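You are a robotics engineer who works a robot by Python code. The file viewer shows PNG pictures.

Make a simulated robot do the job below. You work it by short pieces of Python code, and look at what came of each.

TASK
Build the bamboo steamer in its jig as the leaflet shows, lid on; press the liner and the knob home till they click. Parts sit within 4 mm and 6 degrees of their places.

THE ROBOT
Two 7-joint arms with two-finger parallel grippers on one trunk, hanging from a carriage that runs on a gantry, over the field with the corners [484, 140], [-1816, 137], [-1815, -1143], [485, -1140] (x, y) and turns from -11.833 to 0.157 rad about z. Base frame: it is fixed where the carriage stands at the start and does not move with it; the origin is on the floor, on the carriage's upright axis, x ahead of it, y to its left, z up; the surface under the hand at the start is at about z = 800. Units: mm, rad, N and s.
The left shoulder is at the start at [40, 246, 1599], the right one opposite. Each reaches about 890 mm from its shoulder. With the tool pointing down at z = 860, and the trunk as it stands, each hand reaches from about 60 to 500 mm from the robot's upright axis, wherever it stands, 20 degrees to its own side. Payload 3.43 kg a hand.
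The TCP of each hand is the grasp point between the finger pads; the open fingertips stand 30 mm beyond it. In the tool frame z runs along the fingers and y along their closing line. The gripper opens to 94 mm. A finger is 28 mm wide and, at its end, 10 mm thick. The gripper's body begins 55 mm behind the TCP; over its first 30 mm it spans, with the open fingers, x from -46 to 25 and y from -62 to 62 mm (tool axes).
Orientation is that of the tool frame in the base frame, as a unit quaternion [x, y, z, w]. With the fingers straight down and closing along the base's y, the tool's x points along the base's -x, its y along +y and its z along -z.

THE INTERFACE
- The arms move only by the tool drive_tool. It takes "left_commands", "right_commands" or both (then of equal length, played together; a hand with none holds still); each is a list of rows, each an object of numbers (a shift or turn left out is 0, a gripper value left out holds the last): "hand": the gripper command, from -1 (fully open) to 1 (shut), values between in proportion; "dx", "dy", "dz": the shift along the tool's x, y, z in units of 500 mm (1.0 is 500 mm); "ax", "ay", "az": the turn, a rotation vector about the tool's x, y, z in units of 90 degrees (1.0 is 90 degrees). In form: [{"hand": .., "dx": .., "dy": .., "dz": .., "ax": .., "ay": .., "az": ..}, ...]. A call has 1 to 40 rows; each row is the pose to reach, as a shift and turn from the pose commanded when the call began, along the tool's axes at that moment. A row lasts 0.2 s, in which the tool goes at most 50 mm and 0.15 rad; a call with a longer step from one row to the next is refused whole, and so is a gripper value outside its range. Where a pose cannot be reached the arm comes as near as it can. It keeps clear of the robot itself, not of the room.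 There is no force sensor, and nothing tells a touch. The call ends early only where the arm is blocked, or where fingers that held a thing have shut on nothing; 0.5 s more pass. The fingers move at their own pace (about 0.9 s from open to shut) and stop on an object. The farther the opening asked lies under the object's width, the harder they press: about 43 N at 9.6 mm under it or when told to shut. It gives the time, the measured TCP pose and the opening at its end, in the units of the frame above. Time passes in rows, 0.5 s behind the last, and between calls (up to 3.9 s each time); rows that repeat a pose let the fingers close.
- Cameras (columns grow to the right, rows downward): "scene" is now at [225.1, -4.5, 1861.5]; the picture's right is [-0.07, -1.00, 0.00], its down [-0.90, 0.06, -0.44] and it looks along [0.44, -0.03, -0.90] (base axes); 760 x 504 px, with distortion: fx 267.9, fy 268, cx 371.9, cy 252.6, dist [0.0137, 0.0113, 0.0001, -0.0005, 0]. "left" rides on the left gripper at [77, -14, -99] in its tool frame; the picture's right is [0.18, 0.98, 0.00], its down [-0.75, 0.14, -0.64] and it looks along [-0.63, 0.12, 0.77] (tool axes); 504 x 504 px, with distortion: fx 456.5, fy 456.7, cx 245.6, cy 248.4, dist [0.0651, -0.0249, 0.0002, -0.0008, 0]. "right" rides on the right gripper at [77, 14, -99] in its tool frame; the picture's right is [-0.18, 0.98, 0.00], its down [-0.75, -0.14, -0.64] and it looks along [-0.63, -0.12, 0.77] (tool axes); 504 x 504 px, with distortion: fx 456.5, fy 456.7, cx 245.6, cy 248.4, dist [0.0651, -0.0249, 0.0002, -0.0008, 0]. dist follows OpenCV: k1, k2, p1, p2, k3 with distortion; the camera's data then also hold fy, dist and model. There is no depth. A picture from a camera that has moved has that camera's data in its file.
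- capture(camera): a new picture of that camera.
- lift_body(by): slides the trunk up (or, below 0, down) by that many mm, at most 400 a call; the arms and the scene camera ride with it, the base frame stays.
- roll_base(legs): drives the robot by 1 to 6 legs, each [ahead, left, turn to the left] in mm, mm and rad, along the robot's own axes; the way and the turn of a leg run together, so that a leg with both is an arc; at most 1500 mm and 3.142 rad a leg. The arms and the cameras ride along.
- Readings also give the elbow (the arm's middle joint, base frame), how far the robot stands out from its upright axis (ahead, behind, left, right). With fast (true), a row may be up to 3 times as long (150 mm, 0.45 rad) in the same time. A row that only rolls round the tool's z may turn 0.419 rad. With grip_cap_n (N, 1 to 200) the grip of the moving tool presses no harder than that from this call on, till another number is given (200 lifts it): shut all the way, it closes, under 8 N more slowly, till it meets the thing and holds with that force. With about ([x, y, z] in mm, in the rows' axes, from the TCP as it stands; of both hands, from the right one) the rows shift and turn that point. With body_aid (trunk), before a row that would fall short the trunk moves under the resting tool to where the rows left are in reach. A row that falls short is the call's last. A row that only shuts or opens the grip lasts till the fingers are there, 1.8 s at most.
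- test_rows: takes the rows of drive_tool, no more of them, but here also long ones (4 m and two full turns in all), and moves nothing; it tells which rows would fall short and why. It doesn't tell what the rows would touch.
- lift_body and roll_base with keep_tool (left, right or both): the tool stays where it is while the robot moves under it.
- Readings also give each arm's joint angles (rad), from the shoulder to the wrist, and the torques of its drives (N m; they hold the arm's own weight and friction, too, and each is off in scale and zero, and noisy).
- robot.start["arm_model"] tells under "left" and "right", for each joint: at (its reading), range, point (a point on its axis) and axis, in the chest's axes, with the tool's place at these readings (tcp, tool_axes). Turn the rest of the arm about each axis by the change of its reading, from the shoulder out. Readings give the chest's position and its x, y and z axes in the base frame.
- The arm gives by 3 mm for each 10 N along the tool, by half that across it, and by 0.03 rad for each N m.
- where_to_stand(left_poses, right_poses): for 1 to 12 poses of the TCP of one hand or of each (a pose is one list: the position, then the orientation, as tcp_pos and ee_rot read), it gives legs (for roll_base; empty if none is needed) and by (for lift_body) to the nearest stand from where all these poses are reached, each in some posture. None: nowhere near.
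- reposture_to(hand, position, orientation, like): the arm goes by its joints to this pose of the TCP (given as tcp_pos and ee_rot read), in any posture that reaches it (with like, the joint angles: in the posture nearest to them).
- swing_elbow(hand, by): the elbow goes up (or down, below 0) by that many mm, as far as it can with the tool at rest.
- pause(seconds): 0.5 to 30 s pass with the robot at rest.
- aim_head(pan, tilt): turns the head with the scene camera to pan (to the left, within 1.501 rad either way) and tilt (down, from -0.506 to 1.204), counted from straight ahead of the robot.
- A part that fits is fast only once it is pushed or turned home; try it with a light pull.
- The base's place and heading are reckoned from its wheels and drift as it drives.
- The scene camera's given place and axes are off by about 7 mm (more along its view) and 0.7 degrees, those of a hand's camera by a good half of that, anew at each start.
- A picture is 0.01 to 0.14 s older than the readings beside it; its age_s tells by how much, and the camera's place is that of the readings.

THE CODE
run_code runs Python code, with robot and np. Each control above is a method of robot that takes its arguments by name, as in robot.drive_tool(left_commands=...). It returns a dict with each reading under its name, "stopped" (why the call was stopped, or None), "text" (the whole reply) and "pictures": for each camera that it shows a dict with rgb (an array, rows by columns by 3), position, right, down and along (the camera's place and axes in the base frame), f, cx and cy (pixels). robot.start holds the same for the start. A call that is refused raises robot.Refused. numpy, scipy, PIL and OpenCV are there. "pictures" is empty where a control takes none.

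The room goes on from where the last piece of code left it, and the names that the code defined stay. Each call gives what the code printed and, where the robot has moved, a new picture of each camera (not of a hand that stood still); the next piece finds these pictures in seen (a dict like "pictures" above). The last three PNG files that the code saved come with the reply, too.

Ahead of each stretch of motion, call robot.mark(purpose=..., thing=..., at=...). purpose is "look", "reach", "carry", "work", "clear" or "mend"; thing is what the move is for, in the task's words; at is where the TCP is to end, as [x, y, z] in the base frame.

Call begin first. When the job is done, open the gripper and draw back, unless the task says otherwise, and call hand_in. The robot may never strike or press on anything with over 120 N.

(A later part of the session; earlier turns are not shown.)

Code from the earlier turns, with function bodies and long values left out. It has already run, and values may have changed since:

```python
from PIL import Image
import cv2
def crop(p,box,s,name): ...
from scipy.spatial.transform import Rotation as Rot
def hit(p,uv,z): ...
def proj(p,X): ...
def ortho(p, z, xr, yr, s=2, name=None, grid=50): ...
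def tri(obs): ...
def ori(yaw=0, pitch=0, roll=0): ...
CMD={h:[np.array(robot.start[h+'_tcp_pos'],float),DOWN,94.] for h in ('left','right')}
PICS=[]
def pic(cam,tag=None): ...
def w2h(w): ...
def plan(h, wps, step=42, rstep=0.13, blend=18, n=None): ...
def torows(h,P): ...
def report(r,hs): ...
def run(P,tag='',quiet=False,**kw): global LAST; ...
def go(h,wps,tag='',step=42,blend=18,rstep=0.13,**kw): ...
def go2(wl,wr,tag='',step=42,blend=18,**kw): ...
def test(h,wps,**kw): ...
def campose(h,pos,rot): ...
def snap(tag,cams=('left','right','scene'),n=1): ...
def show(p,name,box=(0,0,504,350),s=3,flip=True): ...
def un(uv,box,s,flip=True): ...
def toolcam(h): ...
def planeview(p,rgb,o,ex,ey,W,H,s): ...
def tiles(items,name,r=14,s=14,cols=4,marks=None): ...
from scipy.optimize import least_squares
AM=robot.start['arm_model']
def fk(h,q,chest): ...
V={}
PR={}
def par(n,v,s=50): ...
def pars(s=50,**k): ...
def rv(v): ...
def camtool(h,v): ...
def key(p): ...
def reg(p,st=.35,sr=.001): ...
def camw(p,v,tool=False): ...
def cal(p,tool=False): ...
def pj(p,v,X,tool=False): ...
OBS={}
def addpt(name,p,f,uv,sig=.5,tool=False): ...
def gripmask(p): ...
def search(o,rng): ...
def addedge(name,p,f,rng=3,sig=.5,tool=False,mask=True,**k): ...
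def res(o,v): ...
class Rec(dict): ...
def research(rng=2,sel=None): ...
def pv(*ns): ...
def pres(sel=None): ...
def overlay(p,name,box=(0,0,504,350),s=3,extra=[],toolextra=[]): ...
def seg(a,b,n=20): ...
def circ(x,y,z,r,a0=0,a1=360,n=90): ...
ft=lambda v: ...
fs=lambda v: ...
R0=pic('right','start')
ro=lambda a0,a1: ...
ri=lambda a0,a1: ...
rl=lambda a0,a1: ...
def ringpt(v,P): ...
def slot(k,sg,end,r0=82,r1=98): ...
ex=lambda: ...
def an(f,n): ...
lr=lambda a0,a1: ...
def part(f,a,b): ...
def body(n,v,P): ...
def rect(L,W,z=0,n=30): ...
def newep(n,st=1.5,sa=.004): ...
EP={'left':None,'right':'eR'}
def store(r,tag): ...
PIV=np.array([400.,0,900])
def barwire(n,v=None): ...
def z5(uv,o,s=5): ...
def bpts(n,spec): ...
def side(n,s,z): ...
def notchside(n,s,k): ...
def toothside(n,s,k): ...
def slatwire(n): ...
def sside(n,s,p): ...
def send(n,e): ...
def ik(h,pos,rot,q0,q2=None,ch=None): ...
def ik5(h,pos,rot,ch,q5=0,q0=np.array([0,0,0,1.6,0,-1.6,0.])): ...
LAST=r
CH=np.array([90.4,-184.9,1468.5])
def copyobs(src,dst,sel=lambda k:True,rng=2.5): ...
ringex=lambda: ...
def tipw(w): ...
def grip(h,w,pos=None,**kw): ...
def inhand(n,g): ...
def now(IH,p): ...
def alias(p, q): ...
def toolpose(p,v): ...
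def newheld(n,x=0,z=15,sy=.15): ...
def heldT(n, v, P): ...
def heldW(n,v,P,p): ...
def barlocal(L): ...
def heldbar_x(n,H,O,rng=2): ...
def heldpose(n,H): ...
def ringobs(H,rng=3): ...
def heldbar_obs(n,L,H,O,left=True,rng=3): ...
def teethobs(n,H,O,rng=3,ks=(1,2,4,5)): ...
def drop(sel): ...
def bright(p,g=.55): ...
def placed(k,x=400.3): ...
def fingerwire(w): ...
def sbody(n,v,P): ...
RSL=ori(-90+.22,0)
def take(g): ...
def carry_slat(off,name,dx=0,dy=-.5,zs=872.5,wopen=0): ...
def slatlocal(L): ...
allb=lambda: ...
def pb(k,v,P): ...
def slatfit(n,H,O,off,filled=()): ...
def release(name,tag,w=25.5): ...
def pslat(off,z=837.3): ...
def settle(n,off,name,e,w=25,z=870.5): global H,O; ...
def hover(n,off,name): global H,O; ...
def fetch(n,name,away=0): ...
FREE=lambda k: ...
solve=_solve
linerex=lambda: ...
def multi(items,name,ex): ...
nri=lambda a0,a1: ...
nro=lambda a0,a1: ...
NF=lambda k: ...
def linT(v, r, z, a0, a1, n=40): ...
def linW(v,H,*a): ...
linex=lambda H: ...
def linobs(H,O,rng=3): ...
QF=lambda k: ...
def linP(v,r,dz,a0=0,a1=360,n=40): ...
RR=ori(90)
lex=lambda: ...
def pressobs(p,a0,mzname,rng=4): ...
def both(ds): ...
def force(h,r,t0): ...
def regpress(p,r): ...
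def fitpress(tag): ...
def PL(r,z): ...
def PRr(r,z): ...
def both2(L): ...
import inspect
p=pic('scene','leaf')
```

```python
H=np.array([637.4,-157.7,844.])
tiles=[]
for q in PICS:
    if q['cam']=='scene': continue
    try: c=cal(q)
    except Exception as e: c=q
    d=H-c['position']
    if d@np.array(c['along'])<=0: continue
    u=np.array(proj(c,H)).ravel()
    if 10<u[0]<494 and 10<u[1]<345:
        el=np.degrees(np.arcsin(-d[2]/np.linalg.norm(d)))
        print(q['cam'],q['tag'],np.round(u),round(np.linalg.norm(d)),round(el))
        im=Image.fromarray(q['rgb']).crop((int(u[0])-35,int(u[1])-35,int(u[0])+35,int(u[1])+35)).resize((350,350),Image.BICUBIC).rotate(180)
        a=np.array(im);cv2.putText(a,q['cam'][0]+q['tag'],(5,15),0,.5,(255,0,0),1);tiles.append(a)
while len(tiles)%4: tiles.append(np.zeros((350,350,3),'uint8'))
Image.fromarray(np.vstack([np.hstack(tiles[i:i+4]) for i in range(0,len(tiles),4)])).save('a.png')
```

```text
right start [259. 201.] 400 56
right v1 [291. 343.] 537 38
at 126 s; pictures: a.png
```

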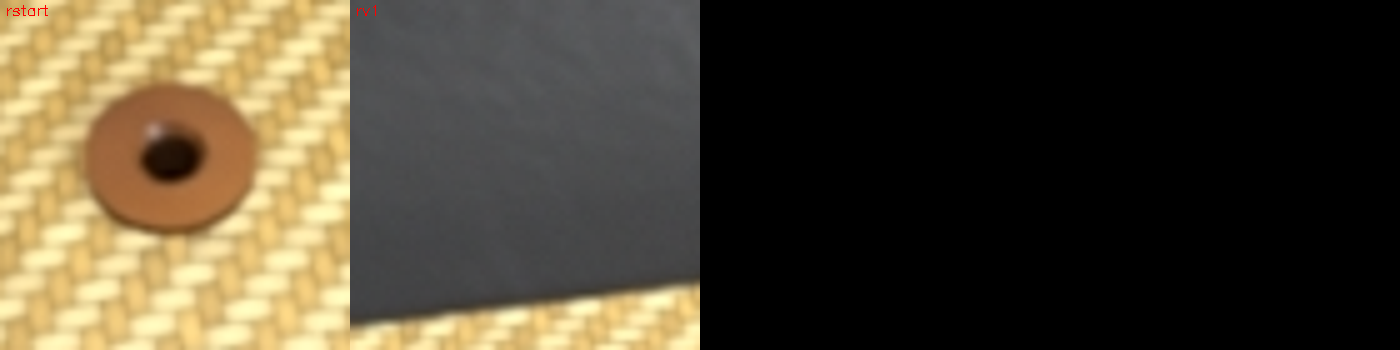

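```python
np.set_printoptions(precision=2,suppress=True,linewidth=160)
for h in ('left','right'):
    q=LAST[h+'_joint angles'];P,R,pts,axs=fk(h,q,CH);print(h,P);print(np.c_[pts,axs]);print(np.array(AM[h]['range']).T)
def rad_(th):return np.array([np.cos(np.radians(th)),np.sin(np.radians(th)),0])
Lc=np.array([637.4,-157.7,0])
def gp(c,th,w,z,gap=0):return c+rad_(th)*(np.sqrt(113.5**2-(w/2)**2)+13.5+gap)+[0,0,z]
Cc=np.array([400,-158.5,0])
for dch in ([0,0,0],[60,0,0],[120,0,0],[0,0,-60],[60,0,-40]):
  print(dch)
  for nm,c,z in (('pick',Lc,845),('place',Cc,890),('high',Cc,925)):
    for h,th,w in (('left',55,94),('right',-138,30)):
        q,e=ik5(h,gp(c,th,w,z),ori(th-180),CH+dch);print(' ',nm,h,gp(c,th,w,z),q,round(e,1))
```

```text
left [399.43 -76.53 893.06]
[[ 130.4   -11.7  1468.5     0.     -1.      0.  ]
 [ 130.4    61.3  1468.5     0.97    0.     -0.23]
 [ 107.19   72.23 1370.18    0.23   -0.11    0.97]
 [  80.68   85.6  1132.84   -0.41   -0.91   -0.01]
 [ 337.59  -28.41 1087.09    0.04   -0.03    1.  ]
 [ 399.82  -75.48 1083.06   -0.6    -0.8     0.01]
 [ 399.67  -75.79 1028.06    0.      0.01    1.  ]]
[[-1.15 -0.4  -2.57  0.03 -1.47 -2.01 -3.  ]
 [ 2.97  2.57  2.57  2.51  1.47  2.01  3.  ]]
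right [ 399.39 -239.16  893.59]
[[ 130.4  -358.1  1468.5     0.     -1.      0.  ]
 [ 130.4  -431.1  1468.5    -0.75    0.     -0.66]
 [ 192.99 -466.7  1396.75    0.62   -0.35   -0.71]
 [ 347.8  -520.57 1222.56    0.74   -0.07    0.67]
 [ 446.9  -267.04 1138.98    0.62   -0.35   -0.71]
 [ 399.09 -239.58 1083.59    0.5     0.87    0.  ]
 [ 399.18 -239.46 1028.59    0.      0.     -1.  ]]
[[-1.15 -0.4  -2.57  0.03 -1.47 -2.01 -3.  ]
 [ 2.97  2.57  2.57  2.51  1.47  2.01  3.  ]]
[0, 0, 0]
  pick left [704.4  -62.01 845.  ] [ 0.83 -0.16 -0.14  0.18  0.   -0.98 -1.97] 24.1
  pick right [ 543.76 -242.01  845.  ] [ 0.21 -0.1  -0.42  1.11 -0.   -1.34 -0.3 ] 0.0
  place left [467.   -62.81 890.  ] [-0.09  0.03 -0.35  1.62 -0.   -1.52 -1.83] 0.0
  place right [ 306.36 -242.81  890.  ] [-0.27  0.28 -0.78  1.87 -0.   -1.48  0.09] 0.0
  high left [467.   -62.81 925.  ] [-0.1   0.04 -0.35  1.72 -0.   -1.62 -1.83] 0.0
  high right [ 306.36 -242.81  925.  ] [-0.28  0.29 -0.78  1.98 -0.   -1.58  0.09] 0.0
[60, 0, 0]
  pick left [704.4  -62.01 845.  ] [ 0.54 -0.12 -0.2   0.65 -0.   -1.2  -1.95] 0.0
  pick right [ 543.76 -242.01  845.  ] [ 0.05 -0.03 -0.49  1.33 -0.   -1.39 -0.24] 0.0
  place left [467.   -62.81 890.  ] [-0.23  0.1  -0.41  1.77 -0.   -1.51 -1.76] 0.0
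  place right [ 306.36 -242.81  890.  ] [-0.28  0.42 -0.96  1.94  0.   -1.45  0.29] 0.0
  high left [467.   -62.81 925.  ] [-0.24  0.11 -0.41  1.87 -0.   -1.61 -1.76] 0.0
  high right [ 306.36 -242.81  925.  ] [-0.29  0.43 -0.96  2.05 -0.   -1.54  0.29] 0.0
[120, 0, 0]
  pick left [704.4  -62.01 845.  ] [ 0.28 -0.08 -0.25  1.03 -0.   -1.33 -1.92] 0.0
  pick right [ 543.76 -242.01  845.  ] [-0.08  0.05 -0.57  1.49 -0.   -1.4  -0.16] 0.0
  place left [467.   -62.81 890.  ] [-0.36  0.2  -0.48  1.89 -0.   -1.48 -1.66] 0.0
  place right [ 306.36 -242.81  890.  ] [-0.18  0.54 -1.23  1.99  0.   -1.42  0.55] 0.0
  high left [467.   -62.81 925.  ] [-0.38  0.21 -0.48  1.99 -0.   -1.57 -1.66] 0.0
  high right [ 306.36 -242.81  925.  ] [-0.19  0.56 -1.23  2.1  -0.   -1.51  0.55] 0.0
[0, 0, -60]
  pick left [704.4  -62.01 845.  ] [ 0.76 -0.15 -0.15  0.46 -0.   -1.23 -1.97] 0.0
  pick right [ 543.76 -242.01  845.  ] [ 0.17 -0.08 -0.42  1.34 -0.   -1.53 -0.3 ] 0.0
  place left [467.   -62.81 890.  ] [-0.1   0.04 -0.35  1.79 -0.   -1.69 -1.83] 0.0
  place right [ 306.36 -242.81  890.  ] [-0.29  0.29 -0.78  2.05 -0.   -1.64  0.09] 0.0
  high left [467.   -62.81 925.  ] [-0.09  0.03 -0.35  1.88 -0.   -1.79 -1.83] 0.0
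  high right [ 306.36 -242.81  925.  ] [-0.28  0.29 -0.78  2.14 -0.   -1.74  0.09] 0.0
[60, 0, -40]
  pick left [704.4  -62.01 845.  ] [ 0.46 -0.11 -0.21  0.89 -0.   -1.36 -1.95] 0.0
  pick right [ 543.76 -242.01  845.  ] [ 0.03 -0.02 -0.49  1.47 -0.   -1.5  -0.24] 0.0
  place left [467.   -62.81 890.  ] [-0.24  0.11 -0.41  1.89 -0.   -1.62 -1.76] 0.0
  place right [ 306.36 -242.81  890.  ] [-0.29  0.43 -0.96  2.07 -0.   -1.55  0.29] 0.0
  high left [467.   -62.81 925.  ] [-0.24  0.11 -0.41  1.98 -0.   -1.72 -1.76] 0.0
  high right [ 306.36 -242.81  925.  ] [-0.29  0.44 -0.95  2.17 -0.   -1.65  0.29] 0.0
at 126 s; pictures: none, as the robot has not moved
```

```python
c=cal(R0);print('leaflet corner',hit(c,(42,57),800),'plate',hit(c,(129,243),803))
def planfrom(h,pre,wps,**k):
    old=CMD[h]
    if pre:CMD[h]=list(pre[-1])
    try:return list(pre)+plan(h,wps,**k)
    finally:CMD[h]=old
def plan2(pre,wl,wr,**k):
    pre=pre or {'left':[],'right':[]}
    n=max(len(planfrom('left',pre['left'],wl,**k)),len(planfrom('right',pre['right'],wr,**k)))-len(pre['left'])
    k['n']=max(n,k.get('n') or 0)
    return {'left':planfrom('left',pre['left'],wl,**k),'right':planfrom('right',pre['right'],wr,**k)}
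THL,THR,WL,WR=52,-138,94,30
RLL,RLR=ori(THL-180),ori(THR+180)
dl=np.array([100,0,0.])
P=plan2(both2([(79.5,893),(78.5,899)]),[(PL(78.5,925),RSL,0),(gp(Lc,THL,WL,930,7)-dl,RLL,WL)],[(PRr(78.5,925),RR,0),(gp(Lc,THR,WR,930,7)-dl,RLR,WR)],blend=12)
for a,b in zip(P['left'],P['right']):print(a[0],round(a[2]),b[0],round(b[2]))
t=robot.test_rows(**{h+'_commands':torows(h,P[h]) for h in P})['text'];print(t)
```

```text
leaflet corner [ 503.59 -306.53  800.  ] plate [ 692.4  -304.44  803.  ]
[399.17 -79.51 892.7 ] 0 [ 399.07 -235.91  893.  ] 0
[399.17 -80.51 898.7 ] 0 [ 399.07 -234.91  899.  ] 0
[399.21 -80.5  911.87] 0 [ 399.09 -234.91  915.17] 0
[419.54 -78.57 925.2 ] 9 [ 403.64 -236.27  925.58] 3
[452.31 -75.46 926.01] 23 [ 409.53 -238.03  926.32] 8
[485.08 -72.35 926.82] 38 [ 415.43 -239.79  927.07] 12
[517.85 -69.23 927.63] 52 [ 421.32 -241.55  927.82] 17
[550.61 -66.12 928.44] 66 [ 427.22 -243.31  928.56] 21
[583.38 -63.01 929.25] 81 [ 433.12 -245.07  929.31] 26
[604.8  -60.97 929.78] 90 [ 436.97 -246.22  929.8 ] 29
[613.63 -60.14 930.  ] 94 [ 438.56 -246.7   930.  ] 30
every row is in reach
at 126 s; pictures: scene
```

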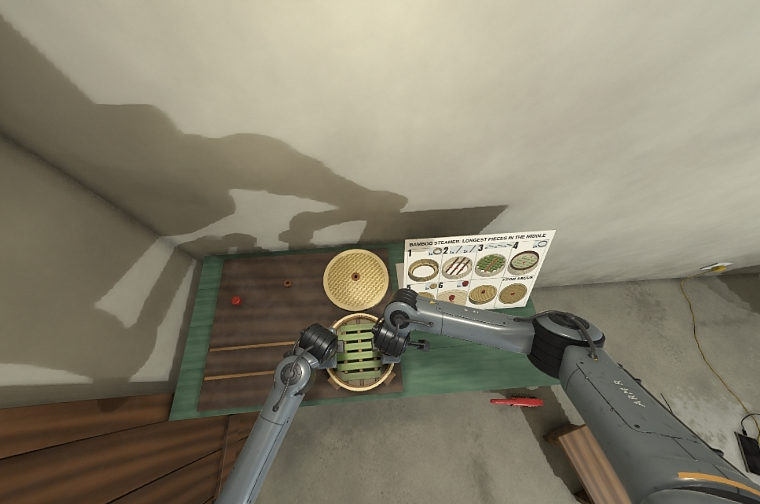

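```python
P=plan2(both2([(79.5,893.5),(78.5,903)]),[(PL(78.5,932),RSL,0),(gp(Lc,THL,WL,930,7)-dl,RLL,WL)],[(PRr(78.5,932),RR,0),(gp(Lc,THR,WR,930,7)-dl,RLR,WR)],blend=12)
P['right']=[(p,r,0 if i<3 else WR) for i,(p,r,w) in enumerate(P['right'])]
P['left']=[(p,r,0 if i<3 else WL) for i,(p,r,w) in enumerate(P['left'])]
robot.mark(purpose='reach',thing='lid',at=[float(x) for x in gp(Lc,THL,WL,845)])
r=run(P,'l0');print(r['text'])
for h in ('left','right'):
    q=LAST[h+'_joint angles'];Pp,R,pts,axs=fk(h,q,CH);print(h,Pp,pts[3:6])
```

```text
left t 128.3 pos [615.2, -60.5, 931.6] err [ 1.57 -0.36  1.6 ] rot err [-0.21 -0.1  -0.3 ] w 94.2 stop None chest [90.4, -184.8, 1469.8]
   q [0.353, -0.045, -0.168, 1.187, -0.538, -1.536, -1.527] tau [14.84, -2.16, -0.2, 8.74, -0.04, 0.14, -0.06]
right t 128.3 pos [440.3, -248.5, 930.1] err [ 1.74 -1.8   0.1 ] rot err [-0.11 -0.04 -0.16] w 29.9 stop None chest [90.4, -184.8, 1469.8]
   q [0.925, 0.361, -1.625, 1.597, -1.276, -0.607, 1.998] tau [15.66, -2.43, 5.55, 6.3, -0.2, 0.23, 0.05]
t: 128.3
left_tcp_pos: [615.2, -60.5, 931.6]
left_ee_rot: [0.9, 0.436, 0.0, 0.002]
left_width: 94.2
left_joint angles: [0.353, -0.045, -0.168, 1.187, -0.538, -1.536, -1.527]
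left_joint torques: [14.84, -2.16, -0.2, 8.74, -0.04, 0.14, -0.06]
left_elbow: [276.6, 39.8, 1162.0]
right_tcp_pos: [440.3, -248.5, 930.1]
right_ee_rot: [-0.357, 0.934, -0.001, 0.0]
right_width: 29.9
right_joint angles: [0.925, 0.361, -1.625, 1.597, -1.276, -0.607, 1.998]
right_joint torques: [15.66, -2.43, 5.55, 6.3, -0.2, 0.23, 0.05]
right_elbow: [392.3, -520.9, 1271.6]
left joints allow a turn about the tool's z of: [3.491, -3.142]
right joints allow a turn about the tool's z of: [1.047, -5.411]
trunk travel left (down, up): [-622.0, 159.0]
robot x, y, heading: [89.9, -183.8, -0.003]
stands out: [581.0, 94.0, 306.0, 403.0]
chest position: [90.4, -184.8, 1469.8]
chest axes: [[1.0, -0.0016, 0.0001], [0.0016, 1.0, 0.0], [-0.0001, 0.0, 1.0]]
head pan, tilt: [-0.07, 1.119]
left [613.62 -58.48 929.94] [[ 276.28   40.88 1161.85]
 [ 554.19   -7.14 1122.53]
 [ 613.36  -58.11 1119.94]]
right [ 439.06 -247.71  929.66] [[ 391.37 -521.53 1269.82]
 [ 479.83 -264.85 1183.94]
 [ 438.99 -247.3  1119.66]]
at 128 s; pictures: scene, right, left
```

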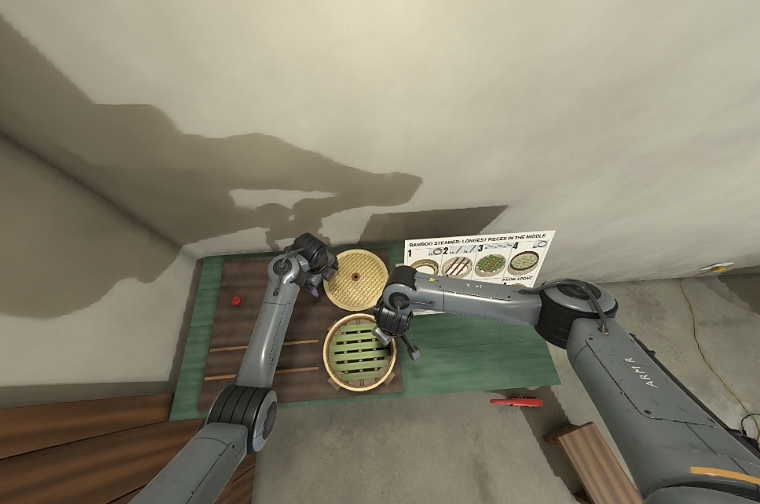

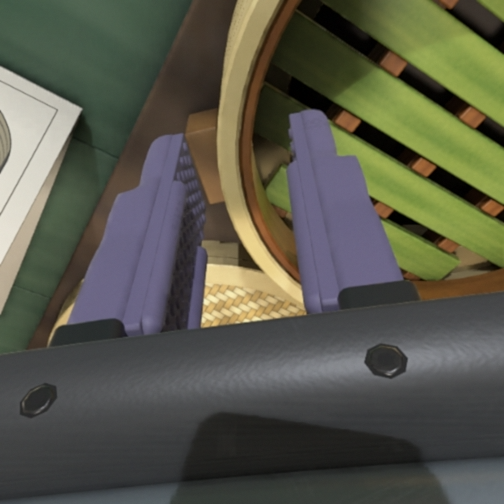

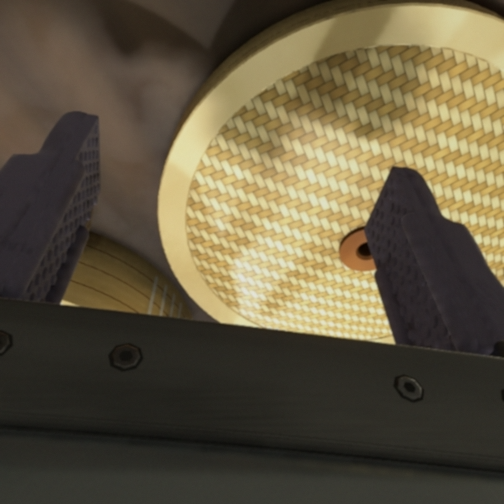

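```python
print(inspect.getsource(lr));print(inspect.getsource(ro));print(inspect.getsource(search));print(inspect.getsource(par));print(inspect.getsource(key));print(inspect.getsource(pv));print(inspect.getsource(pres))
print({k:round(v,4) for k,v in V.items() if len(k)<6}); print(EP,PIV)
snap('l0',('left','right'),n=4)
pl=pic('left','l0');pr_=pic('right','l0')
overlay(pl,'a.png',extra=[lr(0,360)(V),ro(0,360)(V),circ((637.4,-157.7),15.5,844)] if 0 else [lr(0,360)(V),ro(0,360)(V)])
overlay(pr_,'b.png',extra=[lr(0,360)(V),ro(0,360)(V)])
def simpath(h,q,P,ch):
    rg=np.array(AM[h]['range']);q=np.array(q);out=[]
    for pos,rot,_ in P:
        q0=q.copy()
        def f(q):
            p,R,_,_=fk(h,q,ch);return np.r_[p-pos,300*(Rot.from_matrix(R)*rot.inv()).as_rotvec(),1*(q-q0)]
        q=least_squares(f,np.clip(q0,rg[:,0]+1e-3,rg[:,1]-1e-3),bounds=(rg[:,0],rg[:,1])).x;out.append(q)
    return np.array(out)
for h,th,w,R in (('left',THL,WL,RLL),('right',THR,WR,RLR)):
    Pp=plan(h,[(gp(c_,th,w,z)-dl,R,w) for c_,z in ((Lc,845),(Lc,915),(Cc,915),(Cc,890))])
    print(h);print(np.c_[[p[0]+dl for p in Pp],simpath(h,LAST[h+'_joint angles'],Pp,CH)])
for yaw in (0,-30,-60,-90):print(yaw,ik5('left',np.array([400,-158.5,930]),ori(yaw),CH+dl),ik5('left',np.array([590,241,850]),ori(yaw),CH+dl))
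```

```text
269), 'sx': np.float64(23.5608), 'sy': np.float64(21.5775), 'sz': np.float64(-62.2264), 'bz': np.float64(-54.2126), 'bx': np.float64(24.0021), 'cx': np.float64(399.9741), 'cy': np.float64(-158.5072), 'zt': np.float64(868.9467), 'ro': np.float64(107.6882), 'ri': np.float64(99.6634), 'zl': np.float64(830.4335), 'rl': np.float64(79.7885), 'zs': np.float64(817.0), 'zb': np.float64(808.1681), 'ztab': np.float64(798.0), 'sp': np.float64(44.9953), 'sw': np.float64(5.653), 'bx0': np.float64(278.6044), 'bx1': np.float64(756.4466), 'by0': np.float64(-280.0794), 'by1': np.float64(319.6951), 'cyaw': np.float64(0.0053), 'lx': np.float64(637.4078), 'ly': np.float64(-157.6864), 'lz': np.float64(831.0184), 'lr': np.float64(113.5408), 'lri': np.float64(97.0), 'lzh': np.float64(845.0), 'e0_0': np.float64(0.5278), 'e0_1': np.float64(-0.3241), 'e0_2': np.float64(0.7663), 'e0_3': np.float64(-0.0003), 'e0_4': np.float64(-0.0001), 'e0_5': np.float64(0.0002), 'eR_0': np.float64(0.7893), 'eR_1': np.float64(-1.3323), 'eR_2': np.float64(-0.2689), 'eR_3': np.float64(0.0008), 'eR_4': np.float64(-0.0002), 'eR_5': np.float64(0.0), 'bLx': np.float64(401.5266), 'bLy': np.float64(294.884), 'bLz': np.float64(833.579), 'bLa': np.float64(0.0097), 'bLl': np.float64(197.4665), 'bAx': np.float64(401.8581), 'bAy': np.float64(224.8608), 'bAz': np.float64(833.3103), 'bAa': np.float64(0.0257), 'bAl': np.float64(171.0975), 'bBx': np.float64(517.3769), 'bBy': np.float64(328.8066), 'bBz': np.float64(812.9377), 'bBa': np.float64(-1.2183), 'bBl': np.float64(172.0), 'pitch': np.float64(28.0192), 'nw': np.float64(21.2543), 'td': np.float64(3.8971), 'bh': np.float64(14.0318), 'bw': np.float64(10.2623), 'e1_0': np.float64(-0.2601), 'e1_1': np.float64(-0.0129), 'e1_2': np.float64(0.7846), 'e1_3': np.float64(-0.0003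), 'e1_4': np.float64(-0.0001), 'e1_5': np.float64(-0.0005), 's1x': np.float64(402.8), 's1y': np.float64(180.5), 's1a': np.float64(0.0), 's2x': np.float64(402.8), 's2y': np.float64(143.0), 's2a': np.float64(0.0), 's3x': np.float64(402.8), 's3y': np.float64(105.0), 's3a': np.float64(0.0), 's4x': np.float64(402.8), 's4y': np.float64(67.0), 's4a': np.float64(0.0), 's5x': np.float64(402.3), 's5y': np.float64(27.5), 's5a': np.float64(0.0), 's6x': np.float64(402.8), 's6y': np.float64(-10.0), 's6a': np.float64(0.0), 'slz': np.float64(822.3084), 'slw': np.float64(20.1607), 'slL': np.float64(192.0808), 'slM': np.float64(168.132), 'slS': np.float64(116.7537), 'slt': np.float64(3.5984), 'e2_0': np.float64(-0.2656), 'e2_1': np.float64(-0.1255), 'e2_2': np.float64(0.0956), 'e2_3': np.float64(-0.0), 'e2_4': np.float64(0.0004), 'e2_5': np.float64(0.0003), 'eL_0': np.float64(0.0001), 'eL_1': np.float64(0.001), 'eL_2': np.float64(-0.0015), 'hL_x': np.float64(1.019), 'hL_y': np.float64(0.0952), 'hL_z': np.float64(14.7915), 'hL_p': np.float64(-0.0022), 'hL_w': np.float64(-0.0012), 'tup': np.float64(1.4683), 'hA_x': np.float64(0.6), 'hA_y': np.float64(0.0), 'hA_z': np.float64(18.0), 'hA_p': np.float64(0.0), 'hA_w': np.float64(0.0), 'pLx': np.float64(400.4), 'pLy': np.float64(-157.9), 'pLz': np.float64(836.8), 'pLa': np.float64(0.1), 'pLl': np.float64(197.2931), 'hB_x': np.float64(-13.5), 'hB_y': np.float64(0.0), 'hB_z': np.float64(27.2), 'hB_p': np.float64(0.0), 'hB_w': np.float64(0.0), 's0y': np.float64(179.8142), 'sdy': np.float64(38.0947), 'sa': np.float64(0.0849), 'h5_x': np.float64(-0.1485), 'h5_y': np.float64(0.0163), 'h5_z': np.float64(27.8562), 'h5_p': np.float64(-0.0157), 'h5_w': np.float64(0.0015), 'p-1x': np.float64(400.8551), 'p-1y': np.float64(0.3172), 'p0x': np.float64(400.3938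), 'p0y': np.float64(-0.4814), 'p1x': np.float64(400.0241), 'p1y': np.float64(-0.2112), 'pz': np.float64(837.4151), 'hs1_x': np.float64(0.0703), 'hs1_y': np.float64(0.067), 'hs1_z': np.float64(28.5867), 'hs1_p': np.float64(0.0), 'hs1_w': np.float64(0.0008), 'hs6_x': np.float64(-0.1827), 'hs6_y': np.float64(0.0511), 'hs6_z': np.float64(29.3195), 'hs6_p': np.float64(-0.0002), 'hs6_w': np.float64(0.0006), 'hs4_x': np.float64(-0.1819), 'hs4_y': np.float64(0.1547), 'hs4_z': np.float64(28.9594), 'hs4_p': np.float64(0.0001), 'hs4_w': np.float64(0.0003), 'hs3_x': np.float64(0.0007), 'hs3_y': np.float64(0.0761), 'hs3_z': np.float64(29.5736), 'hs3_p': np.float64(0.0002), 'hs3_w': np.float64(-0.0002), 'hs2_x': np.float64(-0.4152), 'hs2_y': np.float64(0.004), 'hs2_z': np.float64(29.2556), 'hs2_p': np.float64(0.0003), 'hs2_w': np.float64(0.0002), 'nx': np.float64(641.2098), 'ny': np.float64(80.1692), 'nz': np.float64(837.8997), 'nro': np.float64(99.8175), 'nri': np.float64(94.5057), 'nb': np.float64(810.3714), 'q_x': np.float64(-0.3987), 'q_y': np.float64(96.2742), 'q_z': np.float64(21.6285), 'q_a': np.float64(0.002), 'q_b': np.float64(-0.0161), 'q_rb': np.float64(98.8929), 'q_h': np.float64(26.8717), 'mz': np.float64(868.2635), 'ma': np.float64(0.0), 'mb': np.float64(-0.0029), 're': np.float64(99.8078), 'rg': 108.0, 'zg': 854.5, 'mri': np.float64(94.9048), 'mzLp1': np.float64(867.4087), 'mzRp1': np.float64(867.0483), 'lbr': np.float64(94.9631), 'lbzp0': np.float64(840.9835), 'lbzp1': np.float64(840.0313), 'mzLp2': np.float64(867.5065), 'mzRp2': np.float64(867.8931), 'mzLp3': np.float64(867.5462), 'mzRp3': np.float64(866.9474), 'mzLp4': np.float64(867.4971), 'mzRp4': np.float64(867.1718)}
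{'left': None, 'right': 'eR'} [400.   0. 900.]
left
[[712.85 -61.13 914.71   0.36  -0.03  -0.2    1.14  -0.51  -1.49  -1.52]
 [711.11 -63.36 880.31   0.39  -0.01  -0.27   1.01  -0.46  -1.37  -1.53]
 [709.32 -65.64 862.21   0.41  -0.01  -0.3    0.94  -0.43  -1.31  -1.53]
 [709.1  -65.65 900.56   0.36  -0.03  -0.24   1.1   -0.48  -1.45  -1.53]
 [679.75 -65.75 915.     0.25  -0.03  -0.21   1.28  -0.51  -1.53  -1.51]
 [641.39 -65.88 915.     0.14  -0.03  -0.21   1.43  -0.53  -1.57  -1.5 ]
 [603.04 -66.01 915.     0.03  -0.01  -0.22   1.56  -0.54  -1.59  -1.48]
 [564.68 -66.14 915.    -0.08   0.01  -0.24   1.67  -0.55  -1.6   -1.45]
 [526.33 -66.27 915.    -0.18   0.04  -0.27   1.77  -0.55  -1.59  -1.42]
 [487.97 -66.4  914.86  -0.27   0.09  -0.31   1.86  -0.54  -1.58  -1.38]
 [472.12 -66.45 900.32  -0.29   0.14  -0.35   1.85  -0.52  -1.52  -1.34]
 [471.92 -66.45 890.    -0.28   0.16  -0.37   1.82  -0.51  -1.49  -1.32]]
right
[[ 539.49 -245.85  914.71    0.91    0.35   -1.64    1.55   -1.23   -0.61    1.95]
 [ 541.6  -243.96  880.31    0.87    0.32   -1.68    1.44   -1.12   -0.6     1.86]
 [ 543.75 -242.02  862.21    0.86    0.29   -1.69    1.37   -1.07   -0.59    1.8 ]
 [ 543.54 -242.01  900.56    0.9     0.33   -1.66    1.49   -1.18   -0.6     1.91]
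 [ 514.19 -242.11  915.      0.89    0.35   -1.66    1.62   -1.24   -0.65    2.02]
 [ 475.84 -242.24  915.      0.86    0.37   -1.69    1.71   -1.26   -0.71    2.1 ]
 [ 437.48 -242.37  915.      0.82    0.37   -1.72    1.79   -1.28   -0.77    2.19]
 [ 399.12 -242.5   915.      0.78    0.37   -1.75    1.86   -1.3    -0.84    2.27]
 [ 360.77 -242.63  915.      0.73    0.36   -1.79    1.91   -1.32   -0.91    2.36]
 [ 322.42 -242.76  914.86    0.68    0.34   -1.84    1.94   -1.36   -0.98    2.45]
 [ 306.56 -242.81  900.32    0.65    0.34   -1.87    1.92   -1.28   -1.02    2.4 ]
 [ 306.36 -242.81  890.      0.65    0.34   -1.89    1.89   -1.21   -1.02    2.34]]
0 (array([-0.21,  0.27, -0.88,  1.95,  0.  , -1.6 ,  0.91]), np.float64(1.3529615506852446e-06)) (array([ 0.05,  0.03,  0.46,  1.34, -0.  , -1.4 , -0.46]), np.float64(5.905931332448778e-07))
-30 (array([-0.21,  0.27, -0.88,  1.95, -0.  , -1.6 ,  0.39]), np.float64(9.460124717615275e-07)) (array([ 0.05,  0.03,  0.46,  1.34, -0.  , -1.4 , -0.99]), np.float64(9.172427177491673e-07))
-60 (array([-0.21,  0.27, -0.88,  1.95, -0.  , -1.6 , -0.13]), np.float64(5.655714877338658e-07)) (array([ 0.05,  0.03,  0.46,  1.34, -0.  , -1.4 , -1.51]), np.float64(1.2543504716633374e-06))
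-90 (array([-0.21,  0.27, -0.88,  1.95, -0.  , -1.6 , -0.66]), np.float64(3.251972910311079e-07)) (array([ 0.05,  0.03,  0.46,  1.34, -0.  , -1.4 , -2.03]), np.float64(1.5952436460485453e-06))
at 128 s; pictures: a.png, b.png
```

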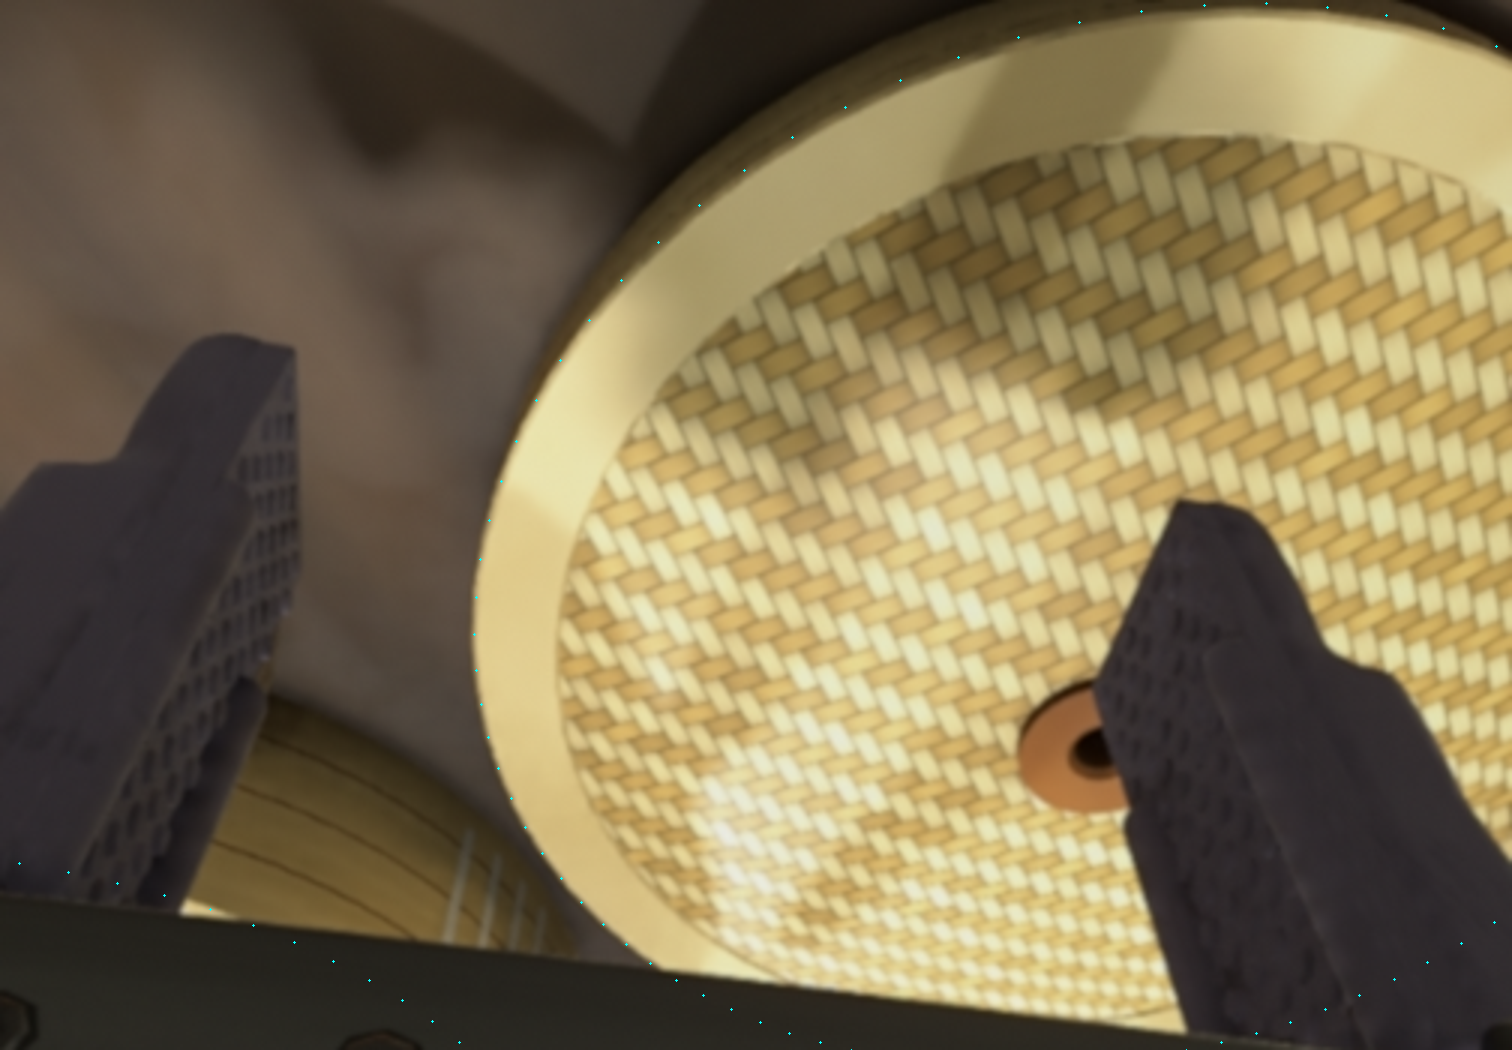

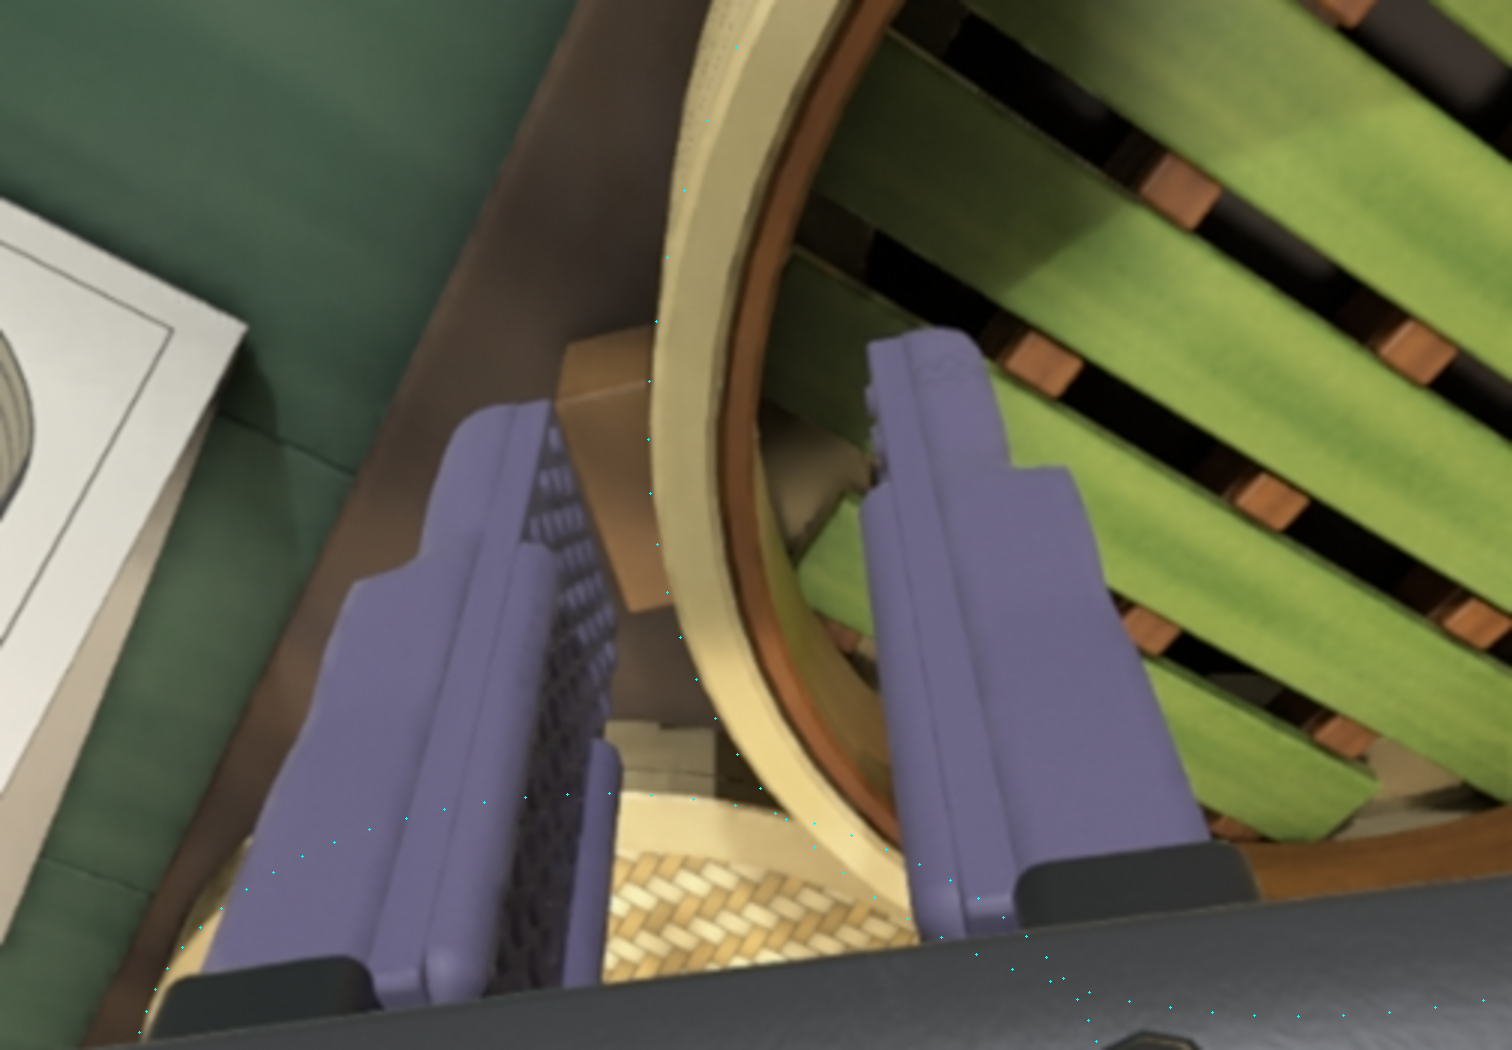

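```python
print(PR['lx'],PR['lz'],PR['lr'],PR['cx'],PR['zt'],PR['ro'])
c=cal(pr_);print('leaflet corner',hit(c,(82,108.5),800))
```

```text
(640.0, 20) (830.0, 20) (113.0, 20) (400, 1) (865.0, 20) (107.9, 0.15)
leaflet corner [ 503.2  -305.36  800.  ]
at 128 s; pictures: none, as the robot has not moved
```

```python
OBS.clear()
lri=lambda a0,a1:(lambda v:circ(v['lx'],v['ly'],v['lzi'],v['lri'],a0,a1))
hub=lambda a0,a1:(lambda v:circ(v['lx'],v['ly'],v['lzh'],v['rh'],a0,a1))
par('lzi',831,3);par('rh',15,2);par('lzh',844,5);par('lri',97,3)
addedge('lr',pl,lr(-10,170),rng=5)
addedge('lr',R0,lr(0,360),rng=3)
addedge('lr',pr_,lr(205,232),rng=3)
addedge('ro',pr_,ro(-70,-12),rng=2)
addedge('hub',R0,hub(0,360),rng=4);addedge('hub',pl,hub(60,230),rng=6,mask=False)
fr=lambda k:k in('lx','ly','lz','lr','lzh','rh') or k.startswith(('left_l0_','right_l0_'))
for i in range(3):solve(fr);research(2.5)
solve(fr);pv('lx','ly','lz','lr','lzh','rh',*['left_l0_%d'%i for i in range(6)],*['right_l0_%d'%i for i in range(6)]);pres()
overlay(pl,'a.png',extra=[circ(V['lx'],V['ly'],810,V['lr'],0,120),circ(V['cx'],V['cy'],810,108,-20,60)]);overlay(R0,'b.png',box=(100,30,420,310),s=4)
```

```text
lx=637.29±0.27  ly=-157.65±0.17  lz=831.44±0.35  lr=113.25±0.16  lzh=846.70±0.40  rh=15.87±0.13  left_l0_0=0.30±0.28  left_l0_1=0.00±0.24  left_l0_2=0.28±0.31  left_l0_3=-0.01±0.06  left_l0_4=-0.01±0.06  left_l0_5=0.01±0.06  right_l0_0=0.67±0.23  right_l0_1=-0.01±0.17  right_l0_2=0.47±0.30  right_l0_3=0.01±0.06  right_l0_4=-0.04±0.06  right_l0_5=-0.02±0.06
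left_l0_lr n56 0.13/0.34; right_start_lr n90 -0.06/0.11; right_l0_lr n11 -0.01/0.10; right_l0_ro n90 0.04/0.17; right_start_hub n90 0.18/0.46; left_l0_hub n85 -0.21/0.35
at 128 s; pictures: a.png, b.png
```

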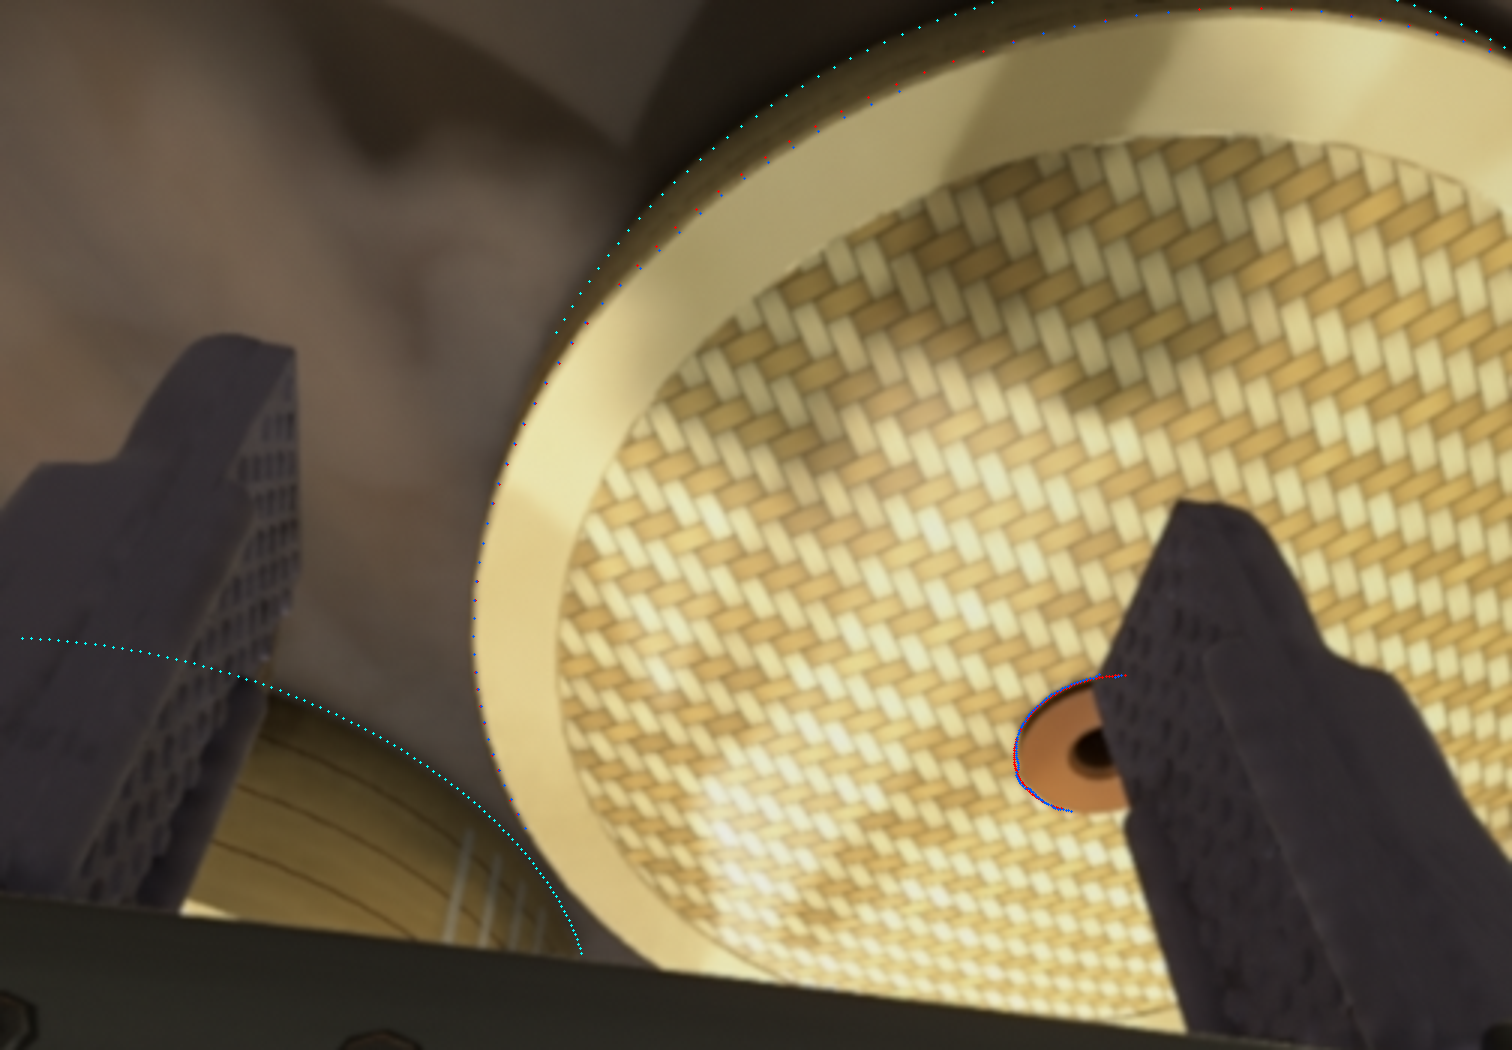

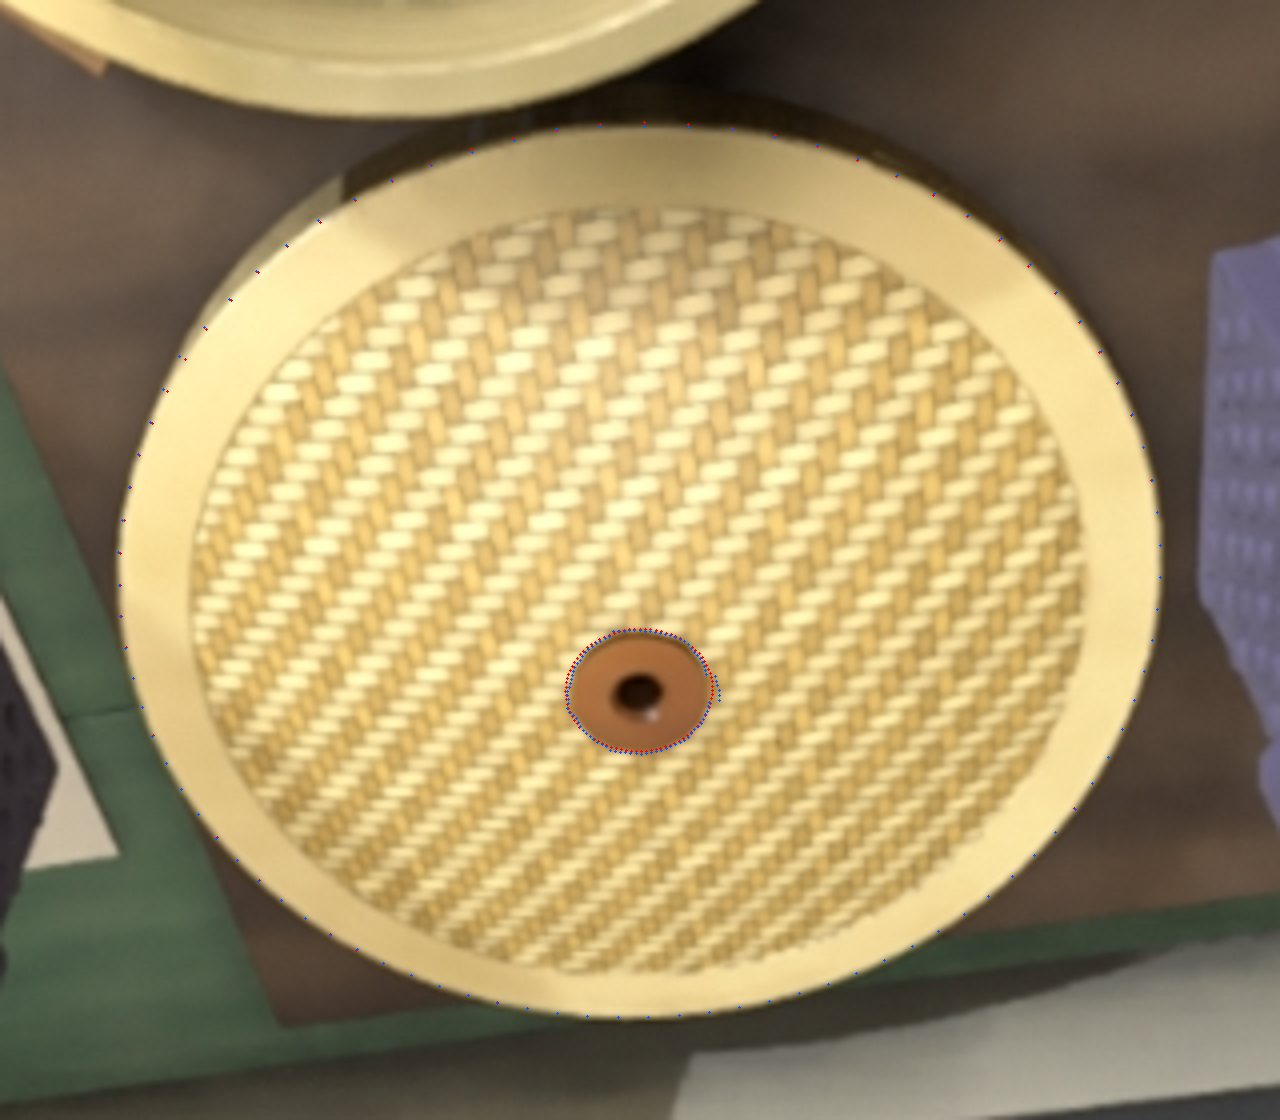

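```python
robot.mark(purpose='reach',thing='lid',at=[float(x) for x in gp(Lc,THL,WL,845)])
qold={h:np.array(LAST[h+'_joint angles']) for h in CMD}
r=robot.roll_base(legs=[[100,0,0]]);print(r['text']);LAST=r
for h in CMD:
    print(h,np.array(r[h+'_joint angles'])-qold[h],fk(h,r[h+'_joint angles'],CH)[0]-fk(h,qold[h],CH)[0])
    CMD[h][0]=CMD[h][0]+dl
CH=CH+dl
snap('l1',('left','right'),n=4)
pl1=pic('left','l1');pr1=pic('right','l1')
overlay(pl1,'a.png',extra=[lr(0,360)(V),hub(0,360)(V)]);overlay(pr1,'b.png',extra=[lr(0,360)(V),ro(0,360)(V),hub(0,360)(V)])
```

```text
t: 129.7
left_tcp_pos: [713.0, -60.7, 930.2]
left_ee_rot: [0.9, 0.436, 0.0, 0.002]
left_width: 94.2
left_joint angles: [0.351, -0.045, -0.169, 1.189, -0.536, -1.534, -1.527]
left_joint torques: [15.32, -2.24, -0.08, 8.82, 0.0, 0.05, -0.04]
left_elbow: [375.9, 41.2, 1161.9]
right_tcp_pos: [538.8, -247.4, 929.6]
right_ee_rot: [-0.358, 0.934, 0.0, 0.001]
right_width: 29.9
right_joint angles: [0.925, 0.361, -1.625, 1.597, -1.276, -0.607, 1.997]
right_joint torques: [15.96, -2.39, 5.76, 5.73, -0.19, 0.29, 0.02]
right_elbow: [489.9, -521.9, 1269.7]
trunk travel left (down, up): [-622.0, 159.0]
robot x, y, heading: [189.2, -184.1, -0.001]
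stands out: [581.0, 94.0, 306.0, 402.0]
chest position: [188.9, -185.2, 1469.1]
chest axes: [[1.0, -0.0016, 0.0002], [0.0016, 1.0, 0.0], [-0.0002, 0.0, 1.0]]
head pan, tilt: [-0.07, 1.119]
left [-0.  0. -0.  0.  0.  0.  0.] [-0.31 -0.48 -0.29]
right [ 0.  0.  0.  0.  0.  0. -0.] [-0.  0.  0.]
at 130 s; pictures: scene, right, left, a.png, b.png
```

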